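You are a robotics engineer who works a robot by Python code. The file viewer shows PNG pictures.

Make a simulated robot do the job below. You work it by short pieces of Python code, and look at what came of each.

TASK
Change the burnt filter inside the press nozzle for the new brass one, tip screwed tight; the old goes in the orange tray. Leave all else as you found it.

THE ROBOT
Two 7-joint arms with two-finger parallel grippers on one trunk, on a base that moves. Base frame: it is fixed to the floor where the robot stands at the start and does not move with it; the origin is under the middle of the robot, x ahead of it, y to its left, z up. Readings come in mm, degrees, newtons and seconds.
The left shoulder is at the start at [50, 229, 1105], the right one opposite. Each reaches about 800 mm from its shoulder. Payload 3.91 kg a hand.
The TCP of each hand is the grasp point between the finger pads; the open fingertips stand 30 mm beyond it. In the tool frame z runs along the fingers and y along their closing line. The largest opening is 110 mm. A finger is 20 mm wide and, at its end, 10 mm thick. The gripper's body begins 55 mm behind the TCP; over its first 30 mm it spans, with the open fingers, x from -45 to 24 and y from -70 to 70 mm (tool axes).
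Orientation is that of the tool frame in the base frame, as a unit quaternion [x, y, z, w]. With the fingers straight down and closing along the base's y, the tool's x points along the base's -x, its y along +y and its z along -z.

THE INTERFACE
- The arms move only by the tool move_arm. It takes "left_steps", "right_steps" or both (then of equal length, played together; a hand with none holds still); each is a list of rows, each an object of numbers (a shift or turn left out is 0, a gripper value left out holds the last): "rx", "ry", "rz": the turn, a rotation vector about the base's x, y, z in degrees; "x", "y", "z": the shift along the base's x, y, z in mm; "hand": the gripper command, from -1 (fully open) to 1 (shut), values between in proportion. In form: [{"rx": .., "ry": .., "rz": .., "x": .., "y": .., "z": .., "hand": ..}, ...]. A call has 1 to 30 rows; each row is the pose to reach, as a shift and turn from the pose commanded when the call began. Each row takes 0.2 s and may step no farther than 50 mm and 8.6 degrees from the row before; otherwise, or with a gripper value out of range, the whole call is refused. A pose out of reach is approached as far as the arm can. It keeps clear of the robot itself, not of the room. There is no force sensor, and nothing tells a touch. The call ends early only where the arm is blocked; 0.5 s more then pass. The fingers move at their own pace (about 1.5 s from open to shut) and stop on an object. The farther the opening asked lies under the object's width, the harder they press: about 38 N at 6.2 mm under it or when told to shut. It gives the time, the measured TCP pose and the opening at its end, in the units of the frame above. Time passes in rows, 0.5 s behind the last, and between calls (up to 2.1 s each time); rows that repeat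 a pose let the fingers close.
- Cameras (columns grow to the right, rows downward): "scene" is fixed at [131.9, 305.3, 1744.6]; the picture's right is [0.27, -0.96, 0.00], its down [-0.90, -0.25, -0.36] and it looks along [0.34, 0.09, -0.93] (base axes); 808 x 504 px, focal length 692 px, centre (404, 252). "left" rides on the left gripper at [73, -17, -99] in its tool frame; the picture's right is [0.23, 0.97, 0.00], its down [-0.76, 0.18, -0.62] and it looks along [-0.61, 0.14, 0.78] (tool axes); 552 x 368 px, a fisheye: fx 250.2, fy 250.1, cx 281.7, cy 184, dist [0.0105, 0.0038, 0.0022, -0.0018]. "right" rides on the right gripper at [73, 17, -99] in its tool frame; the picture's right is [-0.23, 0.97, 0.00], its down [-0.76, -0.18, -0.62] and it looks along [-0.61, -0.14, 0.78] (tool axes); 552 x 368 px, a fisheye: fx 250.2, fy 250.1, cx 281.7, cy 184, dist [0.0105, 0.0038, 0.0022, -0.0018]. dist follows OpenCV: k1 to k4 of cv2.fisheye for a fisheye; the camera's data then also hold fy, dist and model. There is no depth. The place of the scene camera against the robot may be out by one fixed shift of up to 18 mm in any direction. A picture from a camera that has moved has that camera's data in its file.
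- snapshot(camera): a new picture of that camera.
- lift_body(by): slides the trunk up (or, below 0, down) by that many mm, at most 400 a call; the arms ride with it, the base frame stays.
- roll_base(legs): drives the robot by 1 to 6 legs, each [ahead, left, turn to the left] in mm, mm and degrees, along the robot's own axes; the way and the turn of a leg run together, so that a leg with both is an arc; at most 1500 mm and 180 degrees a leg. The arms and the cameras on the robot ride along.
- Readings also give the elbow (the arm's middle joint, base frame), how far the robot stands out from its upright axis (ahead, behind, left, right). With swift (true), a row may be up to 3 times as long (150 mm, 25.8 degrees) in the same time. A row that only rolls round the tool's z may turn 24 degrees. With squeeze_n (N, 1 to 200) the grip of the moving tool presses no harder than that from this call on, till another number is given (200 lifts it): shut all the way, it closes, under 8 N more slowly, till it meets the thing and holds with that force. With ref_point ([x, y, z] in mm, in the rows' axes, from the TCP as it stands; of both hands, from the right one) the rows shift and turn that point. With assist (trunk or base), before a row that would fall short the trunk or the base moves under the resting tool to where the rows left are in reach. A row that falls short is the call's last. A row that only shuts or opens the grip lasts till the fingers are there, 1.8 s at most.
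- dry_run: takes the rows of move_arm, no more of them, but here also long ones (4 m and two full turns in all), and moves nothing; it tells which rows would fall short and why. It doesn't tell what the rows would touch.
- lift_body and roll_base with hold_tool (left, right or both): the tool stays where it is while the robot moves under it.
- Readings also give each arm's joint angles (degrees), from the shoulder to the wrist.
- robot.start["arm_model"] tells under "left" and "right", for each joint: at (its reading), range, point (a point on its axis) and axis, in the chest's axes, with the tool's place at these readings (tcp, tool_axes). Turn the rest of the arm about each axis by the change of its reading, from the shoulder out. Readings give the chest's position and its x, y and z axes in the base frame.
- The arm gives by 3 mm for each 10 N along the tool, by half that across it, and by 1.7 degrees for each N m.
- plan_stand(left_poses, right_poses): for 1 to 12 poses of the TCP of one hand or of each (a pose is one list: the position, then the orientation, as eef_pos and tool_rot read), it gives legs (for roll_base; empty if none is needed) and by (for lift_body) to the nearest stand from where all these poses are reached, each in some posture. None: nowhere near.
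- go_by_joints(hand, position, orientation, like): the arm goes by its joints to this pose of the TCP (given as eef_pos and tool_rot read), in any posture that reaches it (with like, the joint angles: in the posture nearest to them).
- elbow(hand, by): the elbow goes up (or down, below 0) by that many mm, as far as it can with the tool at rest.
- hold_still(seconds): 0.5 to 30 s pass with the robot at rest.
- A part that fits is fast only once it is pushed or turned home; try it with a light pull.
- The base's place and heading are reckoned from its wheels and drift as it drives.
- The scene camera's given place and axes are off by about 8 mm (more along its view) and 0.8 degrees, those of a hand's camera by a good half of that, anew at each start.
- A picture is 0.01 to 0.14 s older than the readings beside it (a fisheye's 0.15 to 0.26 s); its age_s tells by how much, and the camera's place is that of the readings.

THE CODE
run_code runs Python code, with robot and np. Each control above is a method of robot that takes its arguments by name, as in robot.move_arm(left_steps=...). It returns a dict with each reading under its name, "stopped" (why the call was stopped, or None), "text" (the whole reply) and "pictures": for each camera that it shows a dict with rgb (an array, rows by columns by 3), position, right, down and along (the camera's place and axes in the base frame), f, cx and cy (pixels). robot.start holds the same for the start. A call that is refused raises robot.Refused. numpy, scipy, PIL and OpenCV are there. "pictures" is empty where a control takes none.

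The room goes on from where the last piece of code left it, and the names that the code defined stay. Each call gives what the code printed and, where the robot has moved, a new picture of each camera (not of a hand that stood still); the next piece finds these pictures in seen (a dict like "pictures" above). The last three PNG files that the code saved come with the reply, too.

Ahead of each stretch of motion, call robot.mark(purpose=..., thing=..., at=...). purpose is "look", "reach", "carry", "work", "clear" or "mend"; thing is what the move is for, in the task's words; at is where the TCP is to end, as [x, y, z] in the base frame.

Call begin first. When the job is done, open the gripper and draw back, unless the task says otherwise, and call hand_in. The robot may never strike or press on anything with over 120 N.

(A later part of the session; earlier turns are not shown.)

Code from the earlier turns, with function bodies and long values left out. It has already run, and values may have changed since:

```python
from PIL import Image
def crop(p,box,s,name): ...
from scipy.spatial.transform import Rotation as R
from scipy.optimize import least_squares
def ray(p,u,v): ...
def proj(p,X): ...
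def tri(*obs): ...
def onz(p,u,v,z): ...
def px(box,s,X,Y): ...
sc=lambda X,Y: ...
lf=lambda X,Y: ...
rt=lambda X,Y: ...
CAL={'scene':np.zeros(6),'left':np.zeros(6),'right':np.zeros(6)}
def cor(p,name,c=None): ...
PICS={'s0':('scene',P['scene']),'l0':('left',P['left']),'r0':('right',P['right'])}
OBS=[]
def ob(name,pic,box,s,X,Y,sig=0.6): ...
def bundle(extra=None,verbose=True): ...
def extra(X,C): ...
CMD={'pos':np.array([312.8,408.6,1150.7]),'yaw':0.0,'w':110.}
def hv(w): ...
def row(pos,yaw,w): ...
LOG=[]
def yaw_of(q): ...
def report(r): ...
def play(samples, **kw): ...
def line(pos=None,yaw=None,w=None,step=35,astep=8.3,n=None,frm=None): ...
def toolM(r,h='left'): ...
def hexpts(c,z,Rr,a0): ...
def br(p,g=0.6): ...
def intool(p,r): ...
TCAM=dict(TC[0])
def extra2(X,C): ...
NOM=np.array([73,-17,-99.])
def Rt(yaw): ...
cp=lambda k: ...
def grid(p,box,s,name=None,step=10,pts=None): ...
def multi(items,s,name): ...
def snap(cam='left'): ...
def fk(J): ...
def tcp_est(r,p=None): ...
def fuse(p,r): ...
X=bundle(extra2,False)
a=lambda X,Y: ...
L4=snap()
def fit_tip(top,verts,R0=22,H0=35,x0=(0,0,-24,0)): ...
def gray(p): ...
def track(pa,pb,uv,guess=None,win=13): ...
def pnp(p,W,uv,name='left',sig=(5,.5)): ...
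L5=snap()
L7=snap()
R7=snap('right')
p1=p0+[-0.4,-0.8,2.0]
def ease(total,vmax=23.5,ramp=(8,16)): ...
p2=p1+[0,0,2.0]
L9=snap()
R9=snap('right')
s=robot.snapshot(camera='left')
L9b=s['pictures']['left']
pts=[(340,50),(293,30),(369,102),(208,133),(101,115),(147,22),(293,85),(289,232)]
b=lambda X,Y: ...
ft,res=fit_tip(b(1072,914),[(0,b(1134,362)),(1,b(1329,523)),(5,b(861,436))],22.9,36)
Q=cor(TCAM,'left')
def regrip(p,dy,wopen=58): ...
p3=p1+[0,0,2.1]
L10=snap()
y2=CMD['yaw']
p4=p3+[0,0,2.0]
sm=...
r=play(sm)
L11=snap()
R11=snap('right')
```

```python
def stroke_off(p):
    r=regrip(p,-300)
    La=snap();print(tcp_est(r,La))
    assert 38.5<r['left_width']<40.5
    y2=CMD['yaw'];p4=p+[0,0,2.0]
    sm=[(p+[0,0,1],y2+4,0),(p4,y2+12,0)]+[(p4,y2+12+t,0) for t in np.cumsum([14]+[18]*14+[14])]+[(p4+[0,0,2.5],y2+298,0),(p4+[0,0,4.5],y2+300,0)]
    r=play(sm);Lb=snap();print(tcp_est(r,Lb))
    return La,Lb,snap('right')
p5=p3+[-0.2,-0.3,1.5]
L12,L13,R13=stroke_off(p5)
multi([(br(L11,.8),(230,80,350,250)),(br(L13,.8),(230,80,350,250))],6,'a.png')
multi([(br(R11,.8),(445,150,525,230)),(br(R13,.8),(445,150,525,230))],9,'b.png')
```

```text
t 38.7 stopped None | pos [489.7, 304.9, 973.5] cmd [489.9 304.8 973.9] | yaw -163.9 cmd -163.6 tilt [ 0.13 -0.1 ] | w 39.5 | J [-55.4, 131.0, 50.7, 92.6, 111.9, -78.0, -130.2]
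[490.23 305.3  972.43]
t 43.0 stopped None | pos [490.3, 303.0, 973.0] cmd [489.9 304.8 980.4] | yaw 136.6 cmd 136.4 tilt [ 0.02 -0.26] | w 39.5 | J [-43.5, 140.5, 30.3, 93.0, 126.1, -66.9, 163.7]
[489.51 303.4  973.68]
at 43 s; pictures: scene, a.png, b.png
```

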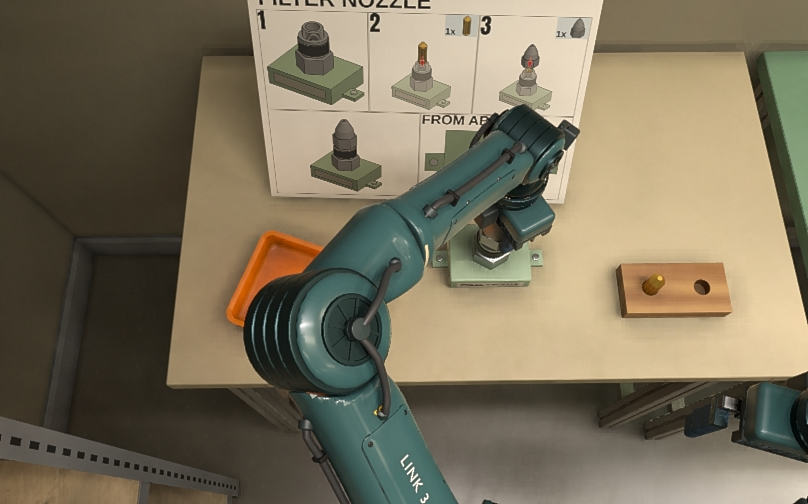

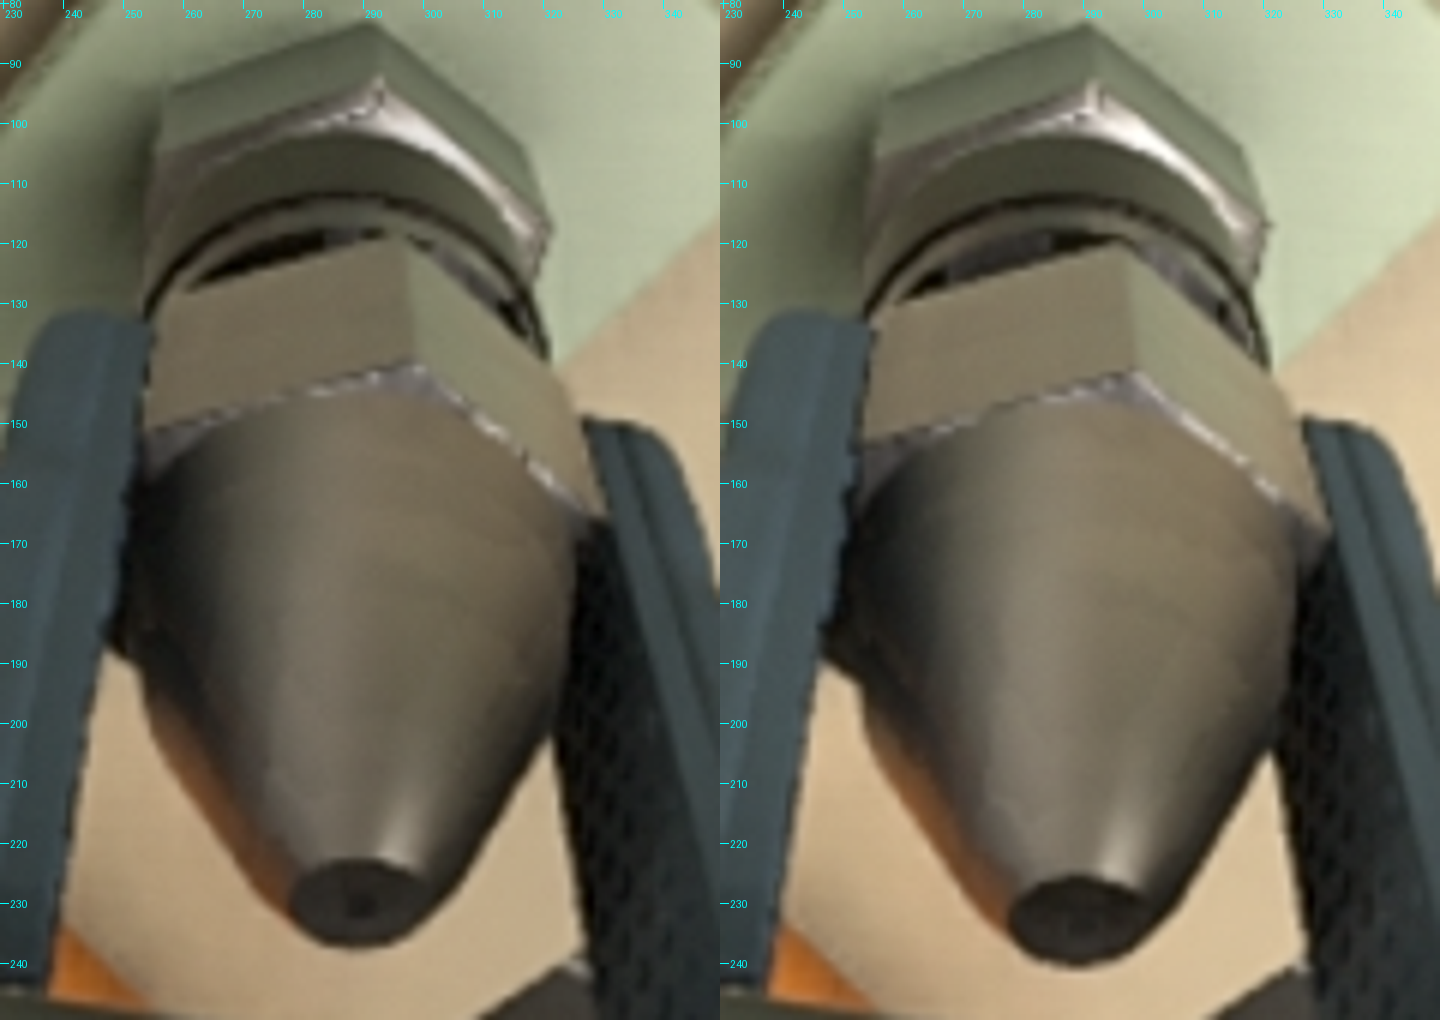

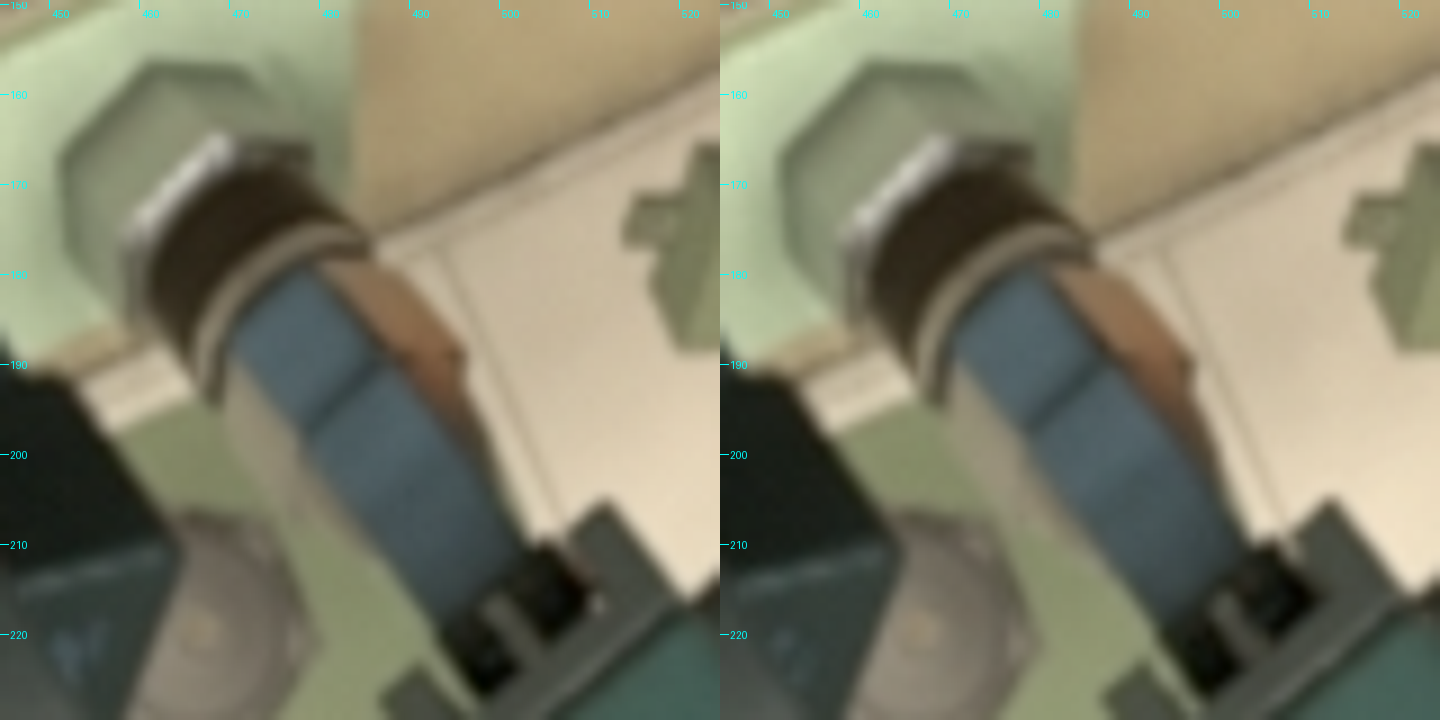

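```python
p6=p5+[0,0,2.0]
L14,L15,R15=stroke_off(p6)
multi([(br(L13,.8),(230,80,350,250)),(br(L15,.8),(230,80,350,250))],6,'a.png')
multi([(br(R13,.8),(445,150,525,230)),(br(R15,.8),(445,150,525,230))],9,'b.png')
```

```text
t 47.9 stopped None | pos [490.3, 303.0, 975.5] cmd [489.9 304.8 975.9] | yaw -163.6 cmd -163.6 tilt [-0.13  0.1 ] | w 39.5 | J [-55.0, 131.3, 50.7, 92.4, 112.3, -78.6, -130.0]
[490.11 304.35 975.22]
t 52.3 stopped None | pos [490.3, 305.0, 982.2] cmd [489.9 304.8 982.4] | yaw 136.4 cmd 136.4 tilt [-0.13 -0.32] | w 39.5 | J [-42.8, 140.6, 30.3, 92.4, 126.8, -67.9, 162.9]
[489.68 305.37 982.01]
at 52 s; pictures: scene, left, a.png, b.png
```

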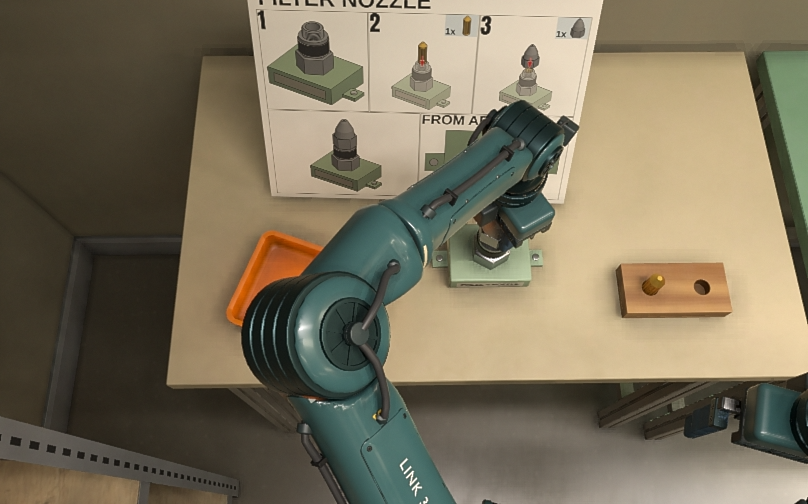

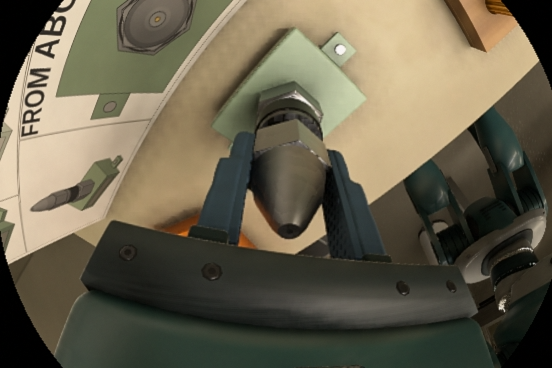

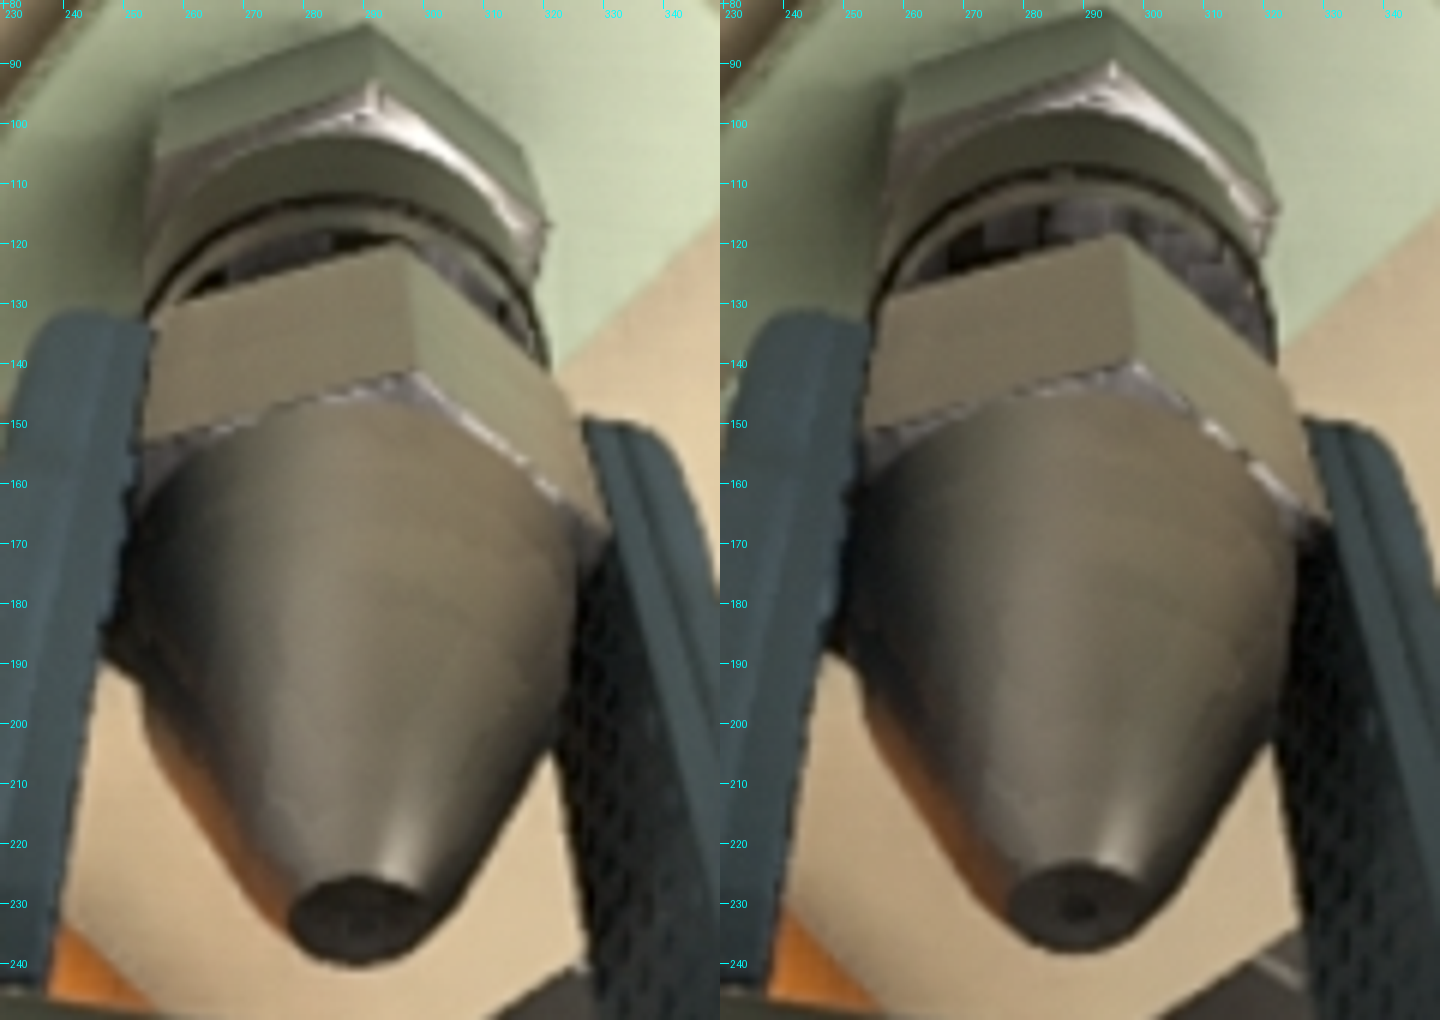

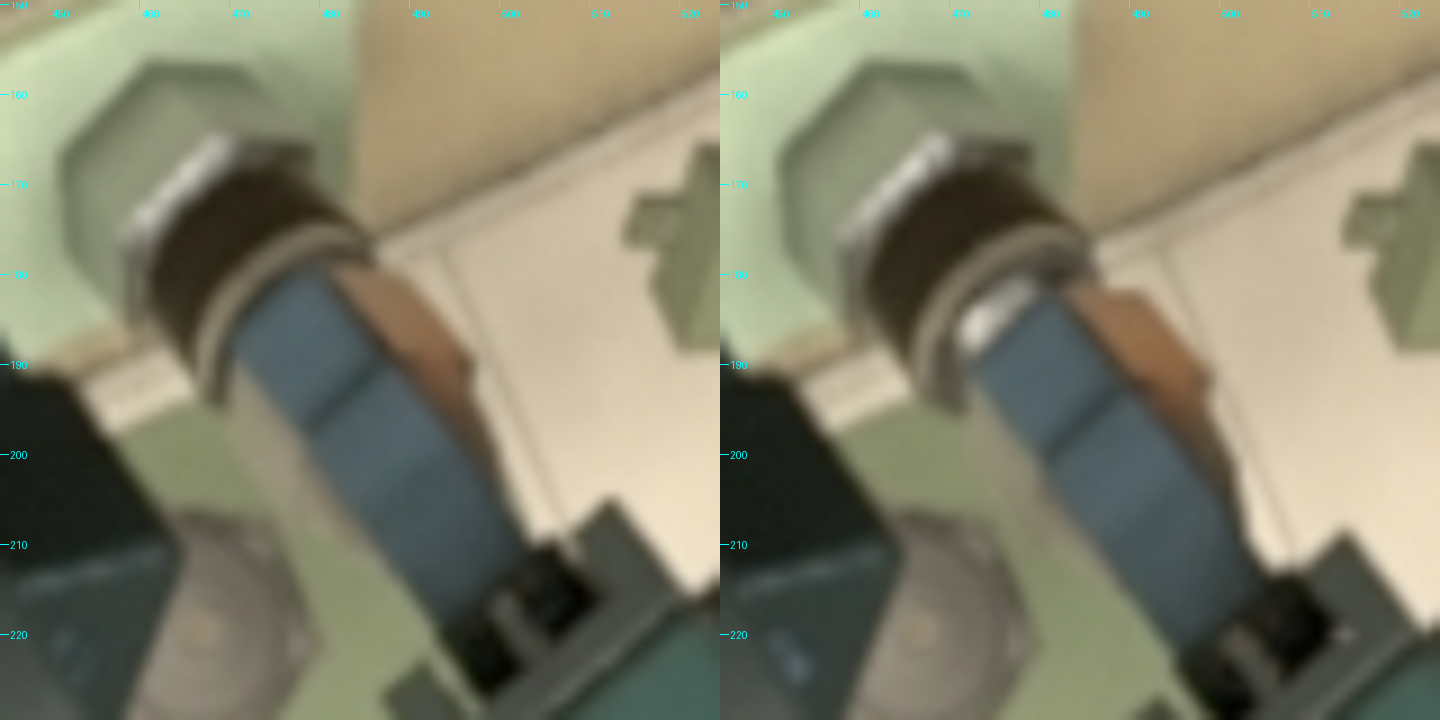

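```python
def smooth(pos=None,yaw=None,w=None,n=None,vmax=35,amax=8.3,frm=None):
    p0,y0,w0=frm if frm else (CMD['pos'],CMD['yaw'],CMD['w'])
    pos=np.array(p0 if pos is None else pos,float);yaw=y0 if yaw is None else yaw;w=w0 if w is None else w
    n=n or max(3,int(np.ceil(1.5*np.linalg.norm(pos-p0)/vmax)),int(np.ceil(1.5*abs(yaw-y0)/amax)))
    t=np.arange(1,n+1)/n;s=3*t**2-2*t**3
    return [(p0+(pos-p0)*k,y0+(yaw-y0)*k,w0+(w-w0)*k) for k in s]
robot.mark(purpose='carry',thing='nozzle tip',at=[490,304,1040])
r=play(smooth([489.6,304.0,1040],n=7))
L16=snap();R16=snap('right');print(tcp_est(r,L16))
grid(br(L16,.8),(220,30,370,250),5,'a.png')
grid(br(R16,.8),(440,140,540,240),10,'b.png')
Sc=cp('s0');print([onz(Sc,u,v,848) for u,v in((168,386),(500,380),(800,376))])
```

```text
t 54.0 stopped None | pos [490.8, 304.7, 1038.9] cmd [ 489.6  304.  1040. ] | yaw 136.2 cmd 136.4 tilt [-0.09 -0.21] | w 39.5 | J [-38.6, 140.6, 33.6, 88.9, 128.9, -76.5, 161.4]
[ 490.    305.3  1039.51]
[array([204.69, 663.34, 848.  ]), array([327.71, 248.16, 848.  ]), array([ 437.81, -130.01,  848.  ])]
at 54 s; pictures: scene, left, a.png, b.png
```

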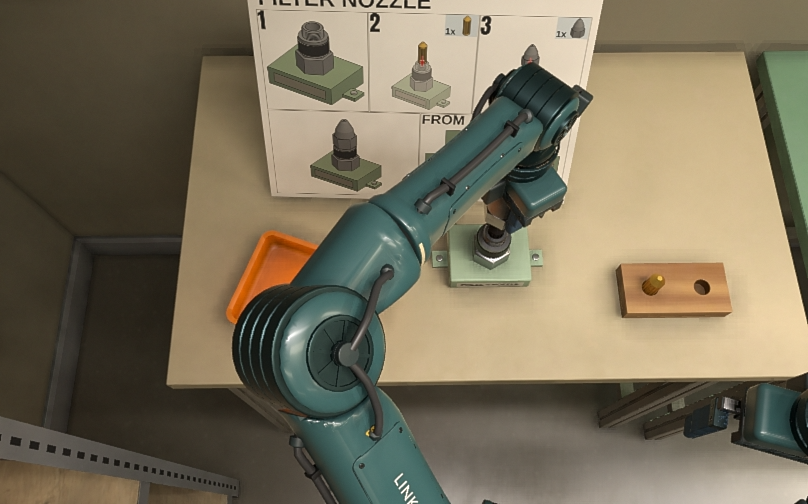

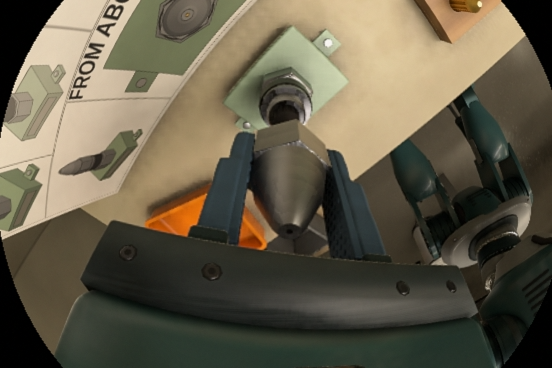

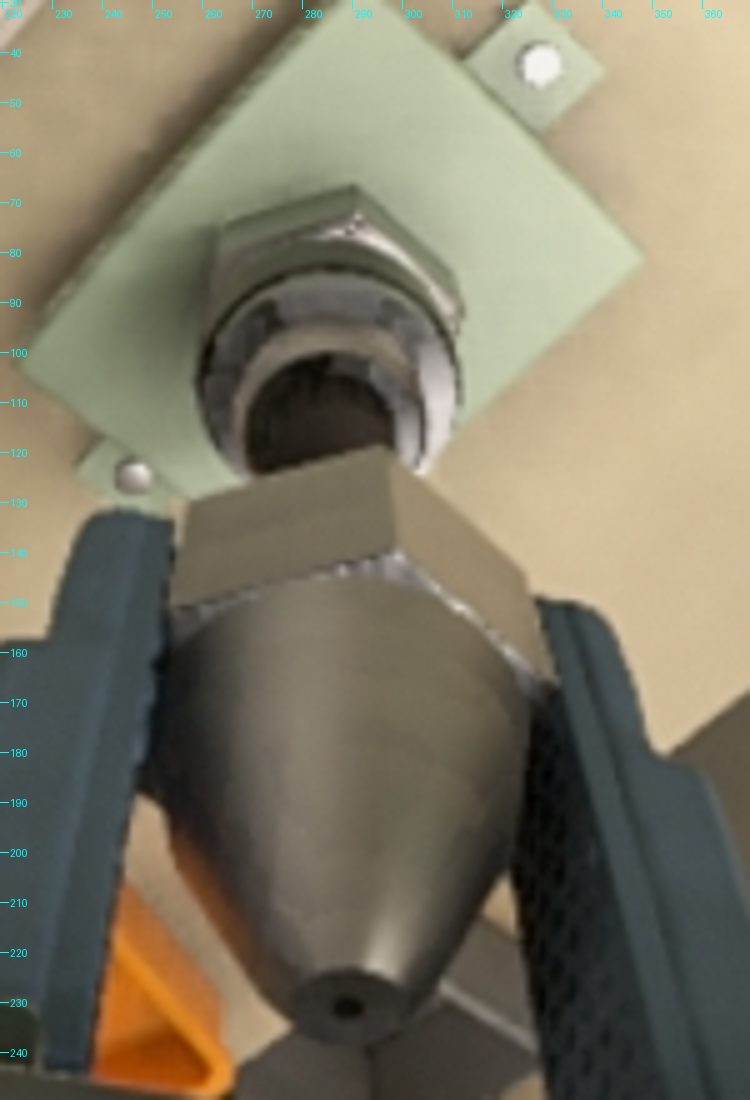

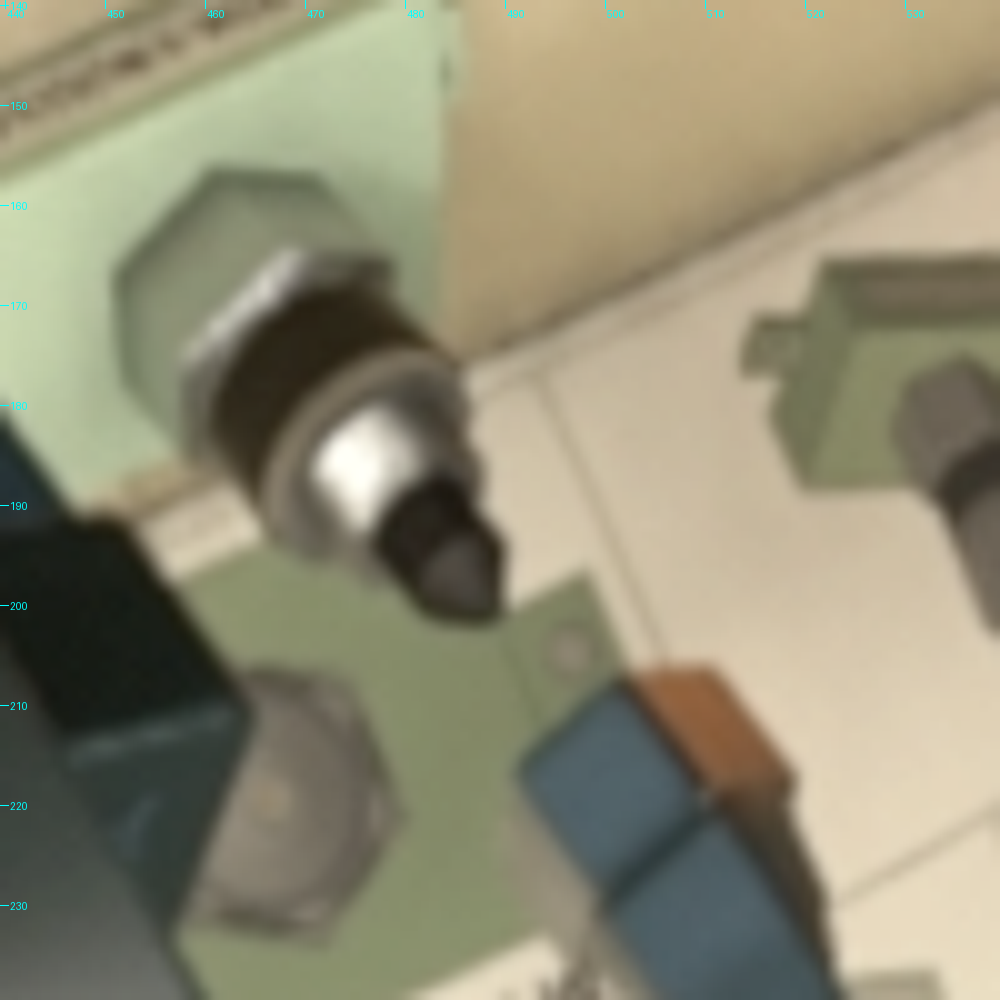

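```python
def findlog(L):
    d=[np.linalg.norm(np.array(r['left_eef_pos'])+toolM(r)@NOM-L['position'])+100*np.linalg.norm(toolM(r)@TCAM['along']-L['along']) for c,r in LOG];return int(np.argmin(d))
print([(i,r['time']) for i,(c,r) in enumerate(LOG)])
def addpic(k,L,i): PICS[k]=('left',fuse(L,LOG[i][1]))
addpic('l4',L4,3);addpic('l7',L7,6);addpic('l16',L16,len(LOG)-1);addpic('l5',L5,4)
def show(k,names,half=14,s=7,name='a.png',per=7):
    Q=cp(k);ims=[];bx={}
    from PIL import ImageDraw
    for n in names:
        u=proj(Q,X[n])
        if not(3<u[0]<Q['rgb'].shape[1]-3 and 3<u[1]<Q['rgb'].shape[0]-3): continue
        b=(int(u[0])-half,int(u[1])-half,int(u[0])+half,int(u[1])+half);im=grid(br(Q,.8),b,s,step=5,pts=u);ImageDraw.Draw(im).text((60,im.height-14),n,fill='yellow');ims.append(im)
    w=ims[0].width;o=Image.new('RGB',(w*min(per,len(ims)),w*(-(-len(ims)//per))))
    for i,im in enumerate(ims):o.paste(im,(w*(i%per),w*(i//per)))
    o.save(name)
show('l4',['boltL','boltR','gBL','gBR','gFL','cBR','cg3','cbolt','b1','b2','b3','b4','b1b','b2b','hole','ftop'],12,10,'a.png',6)
show('l7',['boltR','gBR','gFR','gBL','cmid','cg1','cg2','cl','b1','b1b','ctip'],12,10,'b.png',6)
show('l16',['boltL','boltR','gBR','gFR','gBL','cmid','cg1','cg2','cl','b1','b1b','ctip','cx2'],12,10,'c.png',6)
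```

```text
[(0, 2.3), (1, 5.0), (2, 6.0), (3, 7.0), (4, 10.0), (5, 15.4), (6, 16.0), (7, 20.9), (8, 25.2), (9, 29.8), (10, 34.1), (11, 38.7), (12, 43.0), (13, 47.9), (14, 52.3), (15, 54.0)]
at 54 s; pictures: a.png, b.png, c.png
```

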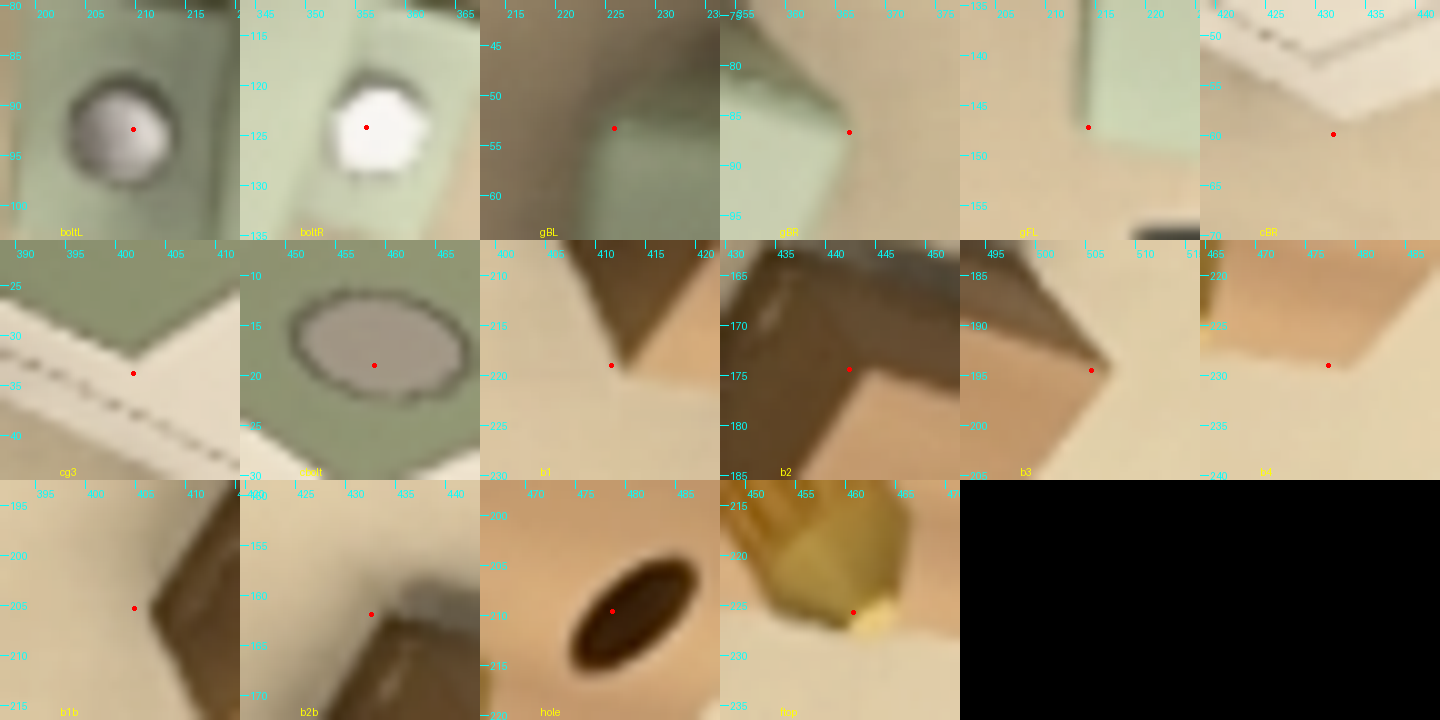

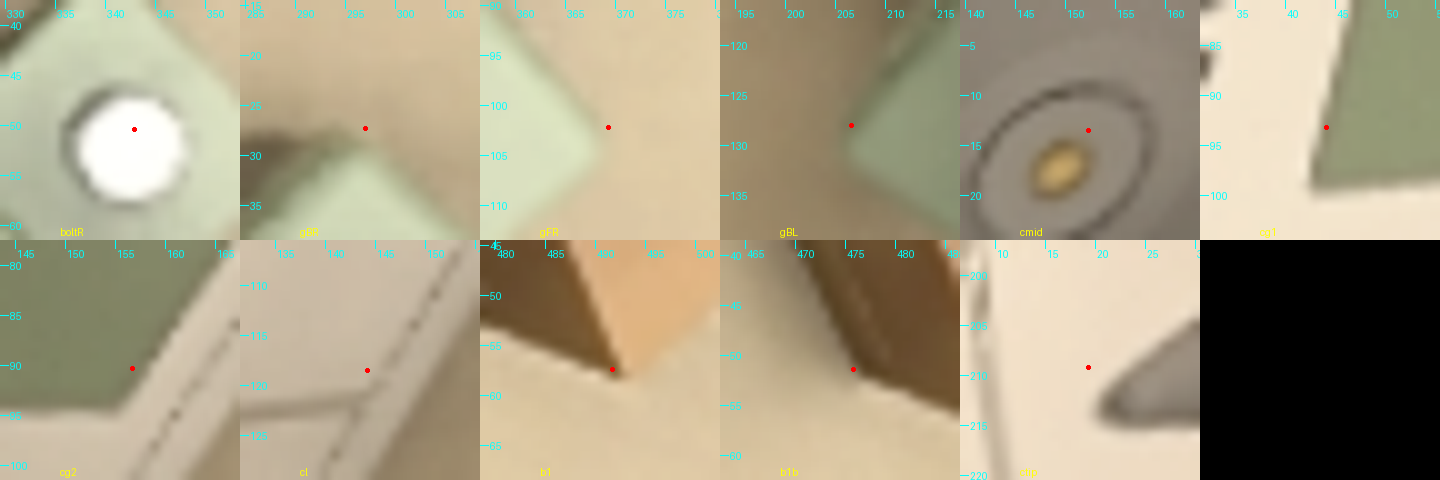

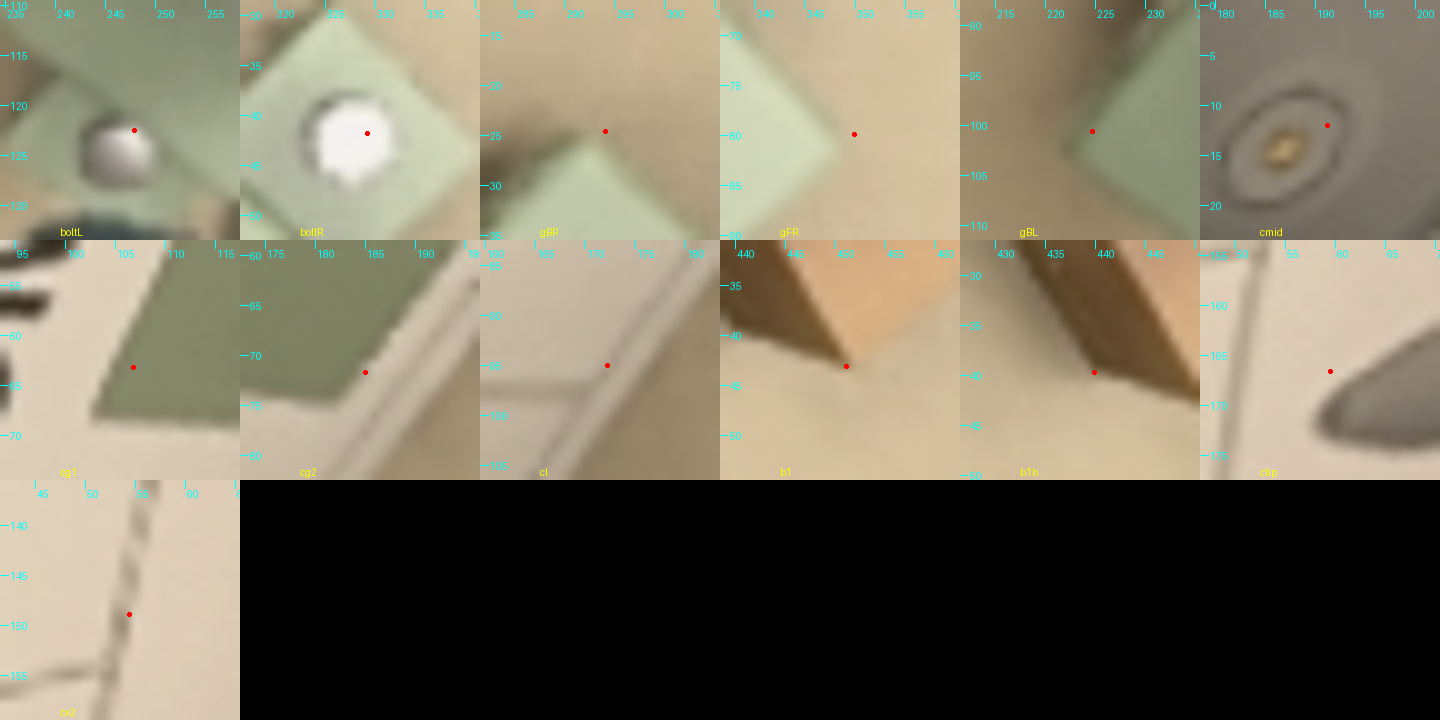

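```python
def addoff(k,D):
    Q=cp(k)
    for n,(dx,dy) in D.items():
        u=proj(Q,X[n]);OBS.append((n,k,u[0]+dx/10,u[1]+dy/10,0.5))
addoff('l4',{'boltL':(-13,2),'boltR':(14,-1),'gBR':(0,-10),'gFL':(-8,15),'cBR':(12,-13),'cg3':(0,-11),'cbolt':(7,-19),'b1':(13,11),'b2':(18,-1),'b3':(24,0),'b4':(24,8),'b1b':(14,1),'b2b':(14,2),'hole':(22,5),'ftop':(22,6)})
addoff('l7',{'boltR':(-10,18),'gBR':(-5,14),'gFR':(-3,26),'gBL':(-8,26),'cmid':(-28,40),'cg1':(-17,64),'cg2':(-13,46),'cl':(0,30),'b1':(13,11),'b1b':(3,6)})
addoff('l16',{'boltL':(-19,22),'boltR':(-17,3),'gBR':(-12,4),'gFR':(-10,15),'gBL':(-27,20),'cmid':(-43,24),'cg1':(-43,52),'cg2':(-29,33),'cl':(-15,27),'b1':(7,3),'b1b':(0,-1),'cx2':(-17,57)})
OBS.append(('tip','l4',)+px((200,100),6,538,802)+(0.4,))
PS={'l1':[3,3,3,.3,.3,2],'l2':[3,3,3,.3,.3,2],'l3':[1,1,4,.3,.3,.3],'l16':[.5,.5,1,.12,.12,.15]}
def perturb(p,d):
    # d: shift (mm) and turn (deg) in the base frame, about a point 120 mm under the camera
    q=dict(p);Rr=R.from_rotvec(np.radians(d[3:])).as_matrix()
    q['position']=p['position']+d[:3]
    for k in('right','down','along'):q[k]=Rr@p[k]
    return q
DP={}
def bundle(extra=None,verbose=True):
    names=sorted({o[0] for o in OBS});X0=[]
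    for n in names:
        oo=[(cor(PICS[o[1]][1],PICS[o[1]][0]),o[2],o[3]) for o in OBS if o[0]==n]
        X0.append(tri(*oo)[0] if len(oo)>1 else onz(*oo[0],900))
    cams=['scene','left','right'];pk=[k for k in PICS if PICS[k][0]!='scene'];o0=18+6*len(pk)
    idx={k:[j for j,o in enumerate(OBS) if o[1]==k] for k in PICS};ni=np.array([names.index(o[0]) for o in OBS]);UV=np.array([o[2:4] for o in OBS]);SG=np.array([o[4] for o in OBS])
    def f(x):
        C={c:x[6*i:6*i+6] for i,c in enumerate(cams)};D={k:x[18+6*i:24+6*i] for i,k in enumerate(pk)}
        XX=x[o0:].reshape(-1,3);X=dict(zip(names,XX));E=np.zeros((len(OBS),2))
        for k,(c,p) in PICS.items():
            if not idx[k]: continue
            Q=cor(p,c,C[c])
            if k in D: Q=perturb(Q,D[k])
            E[idx[k]]=proj(Q,XX[ni[idx[k]]])-UV[idx[k]]
        r=[(E/SG[:,None]).ravel(),C['scene']/[12,12,14,.6,.6,.6],C['left']/[3,3,4,.4,.4,.4],C['right']/[3,3,4,.4,.4,.4]]
        r+=[D[k]/PS.get(k,[.5,.5,.5,.13,.13,.15]) for k in pk]
        if extra: r.append(np.array(extra(X,C)))
        return np.concatenate(r)
    x0=np.concatenate([CAL[c] for c in cams]+[np.zeros(6*len(pk))]+X0)
    s=least_squares(f,x0,loss='soft_l1');x=s.x
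    for i,c in enumerate(cams): CAL[c]=x[6*i:6*i+6]
    for i,k in enumerate(pk): DP[k]=x[18+6*i:24+6*i]
    sd=np.sqrt(np.diag(np.linalg.inv(s.jac.T@s.jac)));X={n:x[o0+3*i:o0+3+3*i] for i,n in enumerate(names)}
    print(CAL)
    if verbose:
        for k in pk: print(k,DP[k])
        for i,n in enumerate(names):
            if verbose is True or n in verbose: print(n,X[n],sd[o0+3*i:o0+3+3*i],[(o[1],round(float(np.linalg.norm(s.fun[2*j:2*j+2])*o[4]),1)) for j,o in enumerate(OBS) if o[0]==n])
    return X
AX=np.array([488.7,304.4])
def extra3(X,C): return extra2(X,C)+list((X['tip'][:2]-AX)/.5)
X=bundle(extra3,['tip','ftop','b1','b1b','b2b','gFRb','gFL','hole','boltL','thexF','cmid'])
```

```text
{'scene': array([-19.45,  -3.9 ,  -4.45,   0.4 ,  -0.  ,  -0.46]), 'left': array([-3.05, -5.15,  5.83,  0.09,  0.  ,  0.06]), 'right': array([ 9.11,  0.42, -0.79,  0.02, -0.05, -0.08])}
l0 [ 0.05  0.06 -0.03  0.06 -0.01  0.03]
r0 [ 0.02  0.08  0.02 -0.01  0.    0.  ]
l1 [-5.48  0.22  1.   -0.17  0.12  2.03]
l2 [-1.19  2.04  0.81  0.03 -0.12  1.06]
l3 [ 0.94  0.66  4.04  0.02 -0.07 -0.09]
l4 [-0.22  0.11 -0.17  0.09  0.03 -0.06]
l7 [ 0.43  0.01  0.35  0.01 -0.1   0.04]
l16 [-0.14 -0.54 -1.81 -0.08  0.05  0.03]
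l5 [ 0.  0. -0.  0. -0. -0.]
b1 [455.84 110.17 874.06] [0.82 0.92 1.08] [('s0', 0.3), ('l0', 0.6), ('r0', 0.8), ('l1', 0.1), ('l2', 0.1), ('l3', 0.2), ('l4', 0.3), ('l7', 0.2), ('l16', 0.2)]
b1b [456.12 110.24 849.5 ] [0.84 0.93 1.17] [('s0', 0.4), ('l0', 0.7), ('r0', 0.7), ('l1', 0.6), ('l2', 0.3), ('l3', 0.1), ('l4', 0.2), ('l7', 0.3), ('l16', 0.1)]
b2b [521.55 129.7  849.59] [0.82 0.92 1.22] [('s0', 0.1), ('l0', 0.7), ('l1', 0.3), ('l2', 0.4), ('l3', 0.2), ('l4', 0.3)]
boltL [469.65 368.49 856.18] [0.54 0.51 1.26] [('s0', 0.3), ('l0', 0.3), ('l1', 0.3), ('l2', 0.1), ('l3', 0.1), ('l4', 0.3), ('l16', 0.3)]
cmid [602.34 332.22 910.45] [0.71 0.65 1.21] [('s0', 0.1), ('l0', 0.2), ('r0', 0.1), ('l1', 0.1), ('l7', 0.1), ('l16', 0.2)]
ftop [498.49  86.52 911.98] [0.92 1.11 1.07] [('s0', 0.3), ('r0', 0.3), ('l1', 0.3), ('l2', 0.0), ('l3', 0.1), ('l4', 0.1)]
gFL [434.1  344.05 877.76] [0.54 0.48 0.98] [('s0', 0.3), ('l0', 0.2), ('r0', 0.5), ('l1', 0.4), ('l2', 0.3), ('l3', 0.8), ('l4', 0.2)]
gFRb [464.97 241.83 849.7 ] [0.71 0.69 1.32] [('s0', 0.1), ('r0', 0.5)]
hole [518.44  20.08 874.1 ] [1.15 1.29 1.11] [('s0', 0.1), ('l0', 0.1), ('r0', 0.1), ('l2', 0.2), ('l3', 0.0), ('l4', 0.2)]
thexF [467.32 298.35 958.05] [0.79 0.67 1.31] [('s0', 0.4), ('l0', 1.1), ('r0', 0.4), ('l1', 0.3)]
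tip [488.57 304.3  992.94] [0.37 0.35 0.72] [('s0', 0.2), ('l0', 0.1), ('r0', 0.9), ('l1', 0.3), ('l2', 0.3), ('l3', 0.1), ('l4', 0.1)]
at 54 s; pictures: none, as the robot has not moved
```

```python
from scipy.special import comb
def bez(ctrl,yaw=None,w=None,vmax=38,amax=8.4,n=None,yspan=(0,1),wspan=(0,1)):
    C=np.array([CMD['pos']]+[np.array(c,float) for c in ctrl]);m=len(C)-1
    u=np.linspace(0,1,400);B=sum(comb(m,i)*((u**i*(1-u)**(m-i))[:,None])*C[i] for i in range(m+1))
    L=np.r_[0,np.cumsum(np.linalg.norm(np.diff(B,axis=0),axis=1))]
    y0,w0=CMD['yaw'],CMD['w'];yaw=y0 if yaw is None else yaw;w=w0 if w is None else w
    for N in ([n] if n else range(3,31)):
        t=np.arange(0,N+1)/N;s=3*t**2-2*t**3
        Pp=np.stack([np.interp(s*L[-1],L,B[:,k]) for k in range(3)],1)
        fy=np.clip((t-yspan[0])/(yspan[1]-yspan[0]),0,1);fy=0.5*fy+0.5*(3*fy**2-2*fy**3)
        fw=np.clip((t-wspan[0])/(wspan[1]-wspan[0]),0,1)
        Y=y0+(yaw-y0)*fy;Wd=w0+(w-w0)*fw
        if np.linalg.norm(np.diff(Pp,axis=0),axis=1).max()<=vmax and np.abs(np.diff(Y)).max()<=amax: break
    return [(Pp[i],Y[i],Wd[i]) for i in range(1,N+1)]
PARK=np.array([435.,190.]);YP=90.
sm=bez([[455,230,1048],[435,190,1020],[435,190,960],[435,190,889]],YP,0,yspan=(0,.75))+[([435,190,886.5],YP,0),([435,190,885],YP,0)]
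for s in sm: print(np.round(s[0]),round(s[1]),end=' | ')
print(robot.dry_run(left_steps=[row(*s) for s in sm])['text'])
robot.mark(purpose='carry',thing='nozzle tip',at=[435,190,886])
r=play(sm)
L17=snap();print(tcp_est(r,L17))
multi([(br(L16,.8),(230,80,350,250)),(br(L17,.8),(230,80,350,250))],6,'a.png')
grid(br(snap('right'),.8),(350,80,552,260),6,'b.png')
```

```text
[ 487.  298. 1041.] 132 | [ 479.  282. 1041.] 126 | [ 468.  258. 1039.] 119 | [ 455.  230. 1029.] 111 | [ 443.  207. 1005.] 104 | [438. 195. 972.] 97 | [436. 191. 940.] 92 | [435. 190. 914.] 90 | [435. 190. 896.] 90 | [435. 190. 889.] 90 | [435. 190. 886.] 90 | [435 190 885] 90 | every row is in reach
t 56.5 stopped None | pos [435.6, 189.3, 883.6] cmd [435. 190. 885.] | yaw 89.9 cmd 90.0 tilt [-0.08  0.24] | w 39.5 | J [-57.4, 146.3, 41.3, 108.5, 110.1, -56.5, 147.0]
[435.68 189.13 883.55]
at 57 s; pictures: scene, left, a.png, b.png
```

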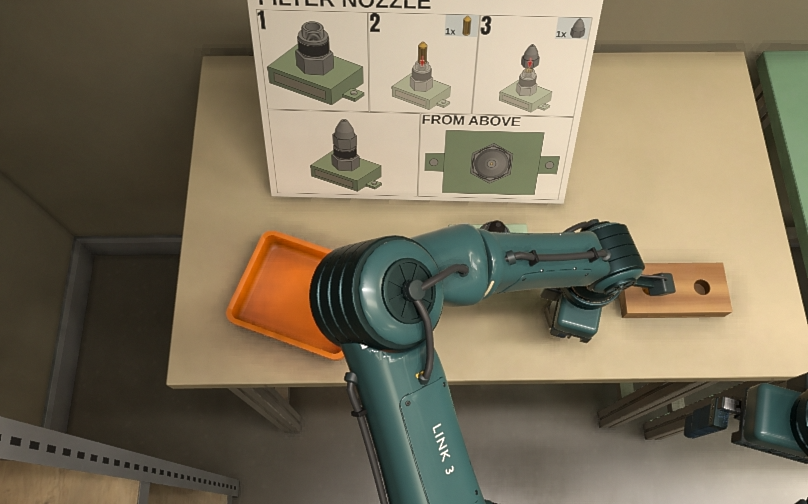

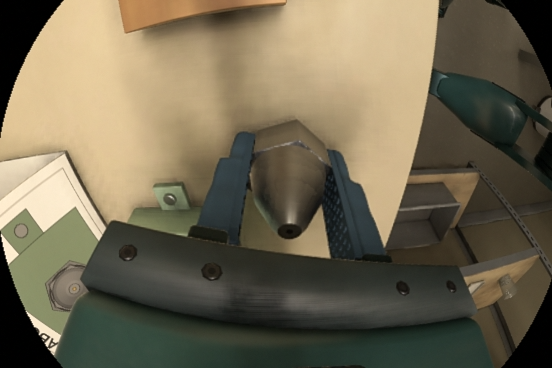

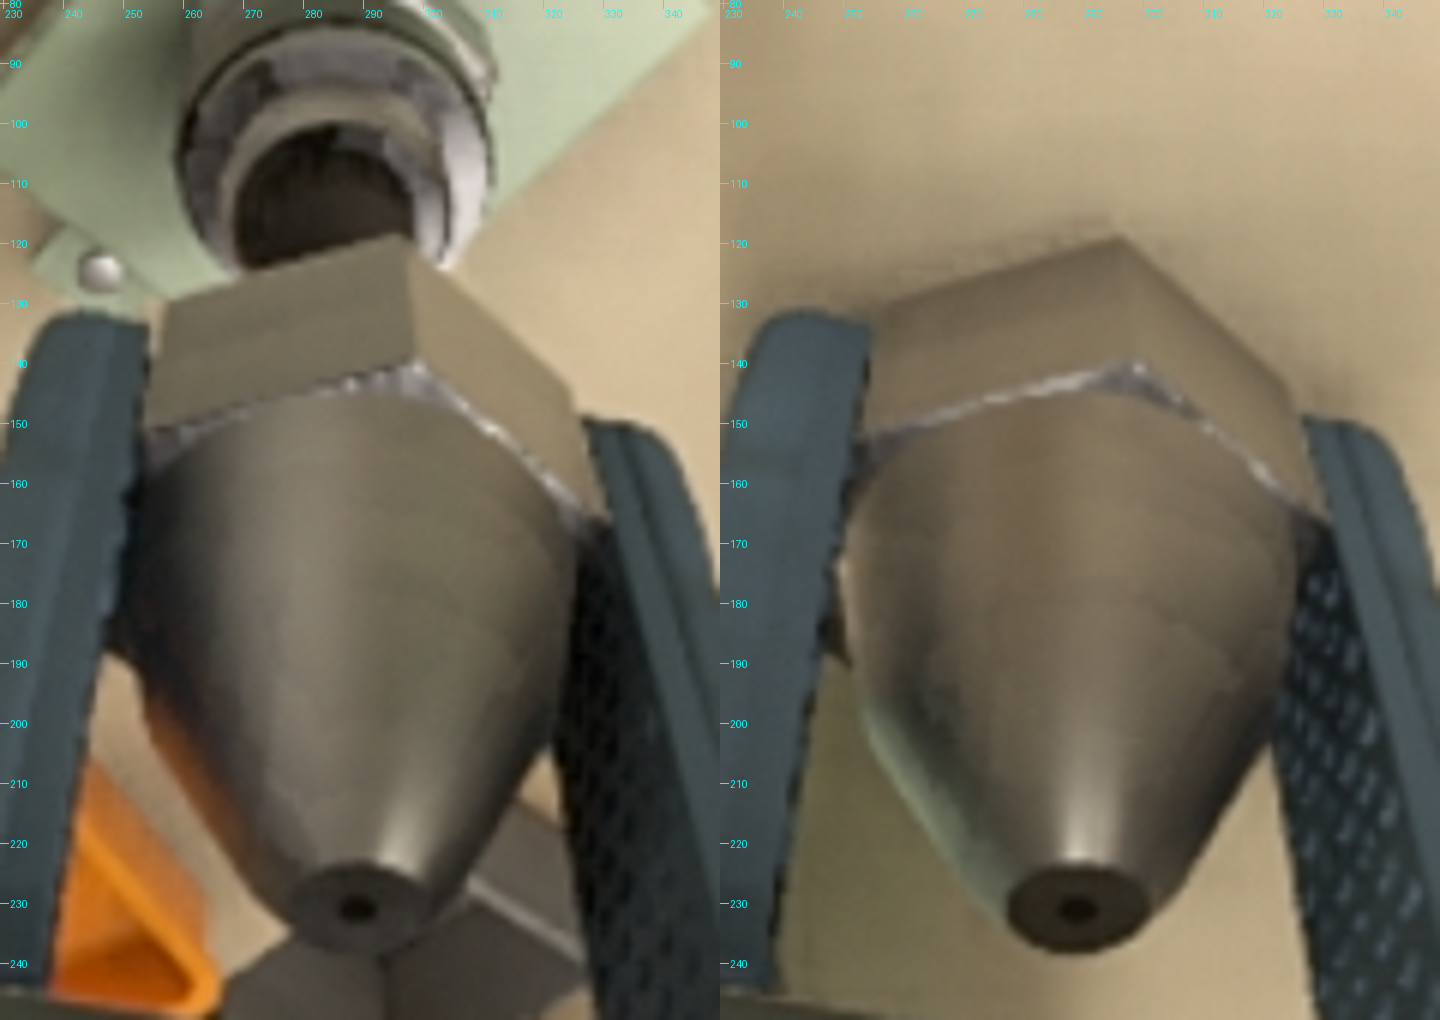

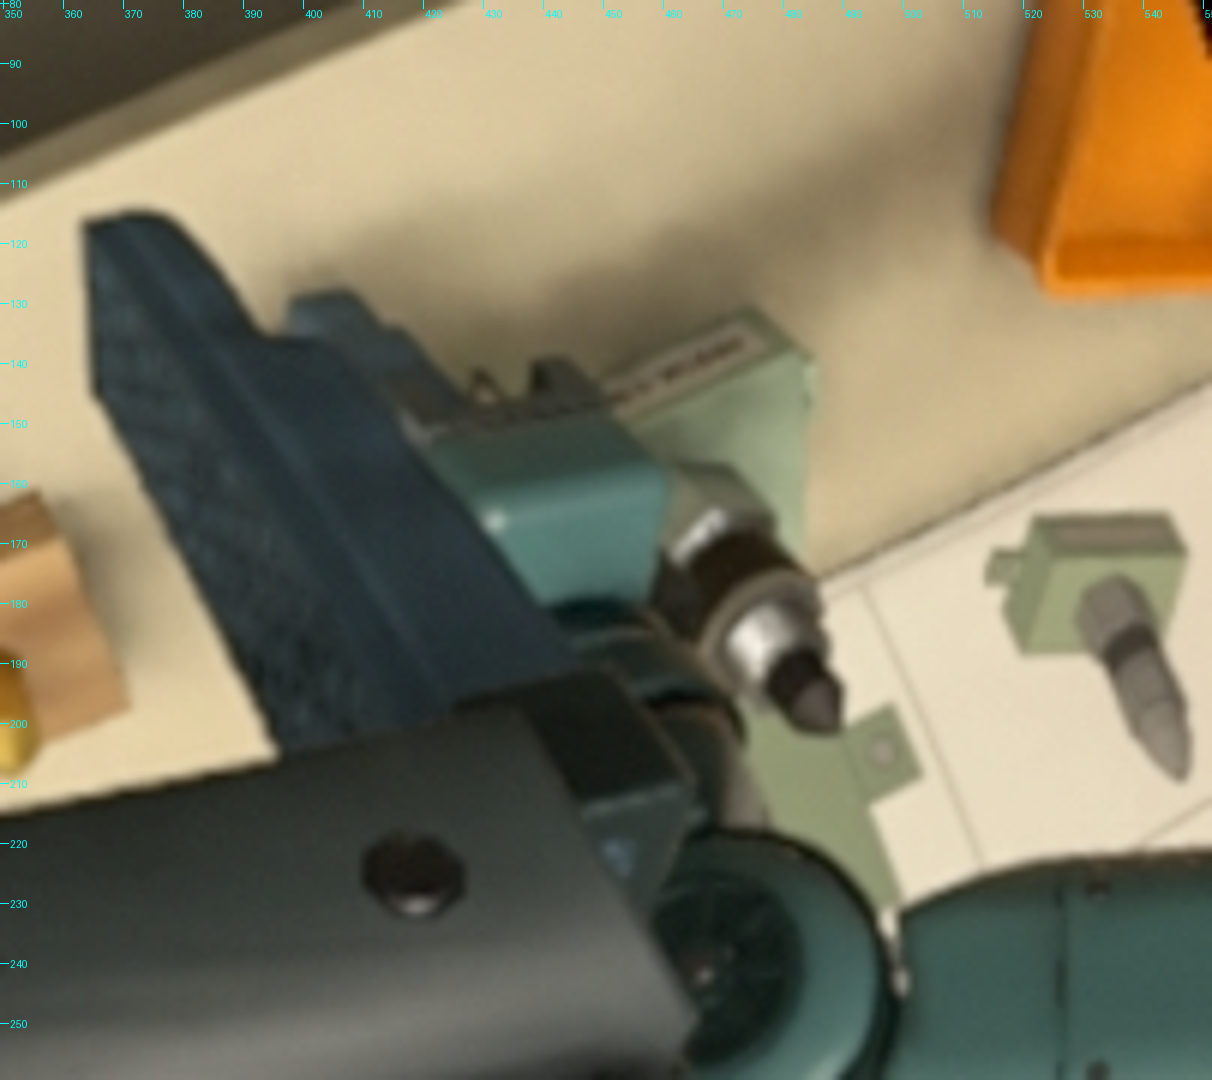

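```python
addpic('l17',L17,len(LOG)-1)
show('l17',['boltR','cBR','cbolt','cg3','b2','b2b','b1','b1b','cmid'],12,10,'a.png',6)
grid(br(L17,.8),(100,0,310,60),7,'b.png')
print(intool(L17,LOG[-1][1])['position'],LOG[-1][1]['chest position'])
```

```text
[ 73.36 -17.57 -97.84] [-0.2, 0.8, 1103.6]
at 57 s; pictures: a.png, b.png
```

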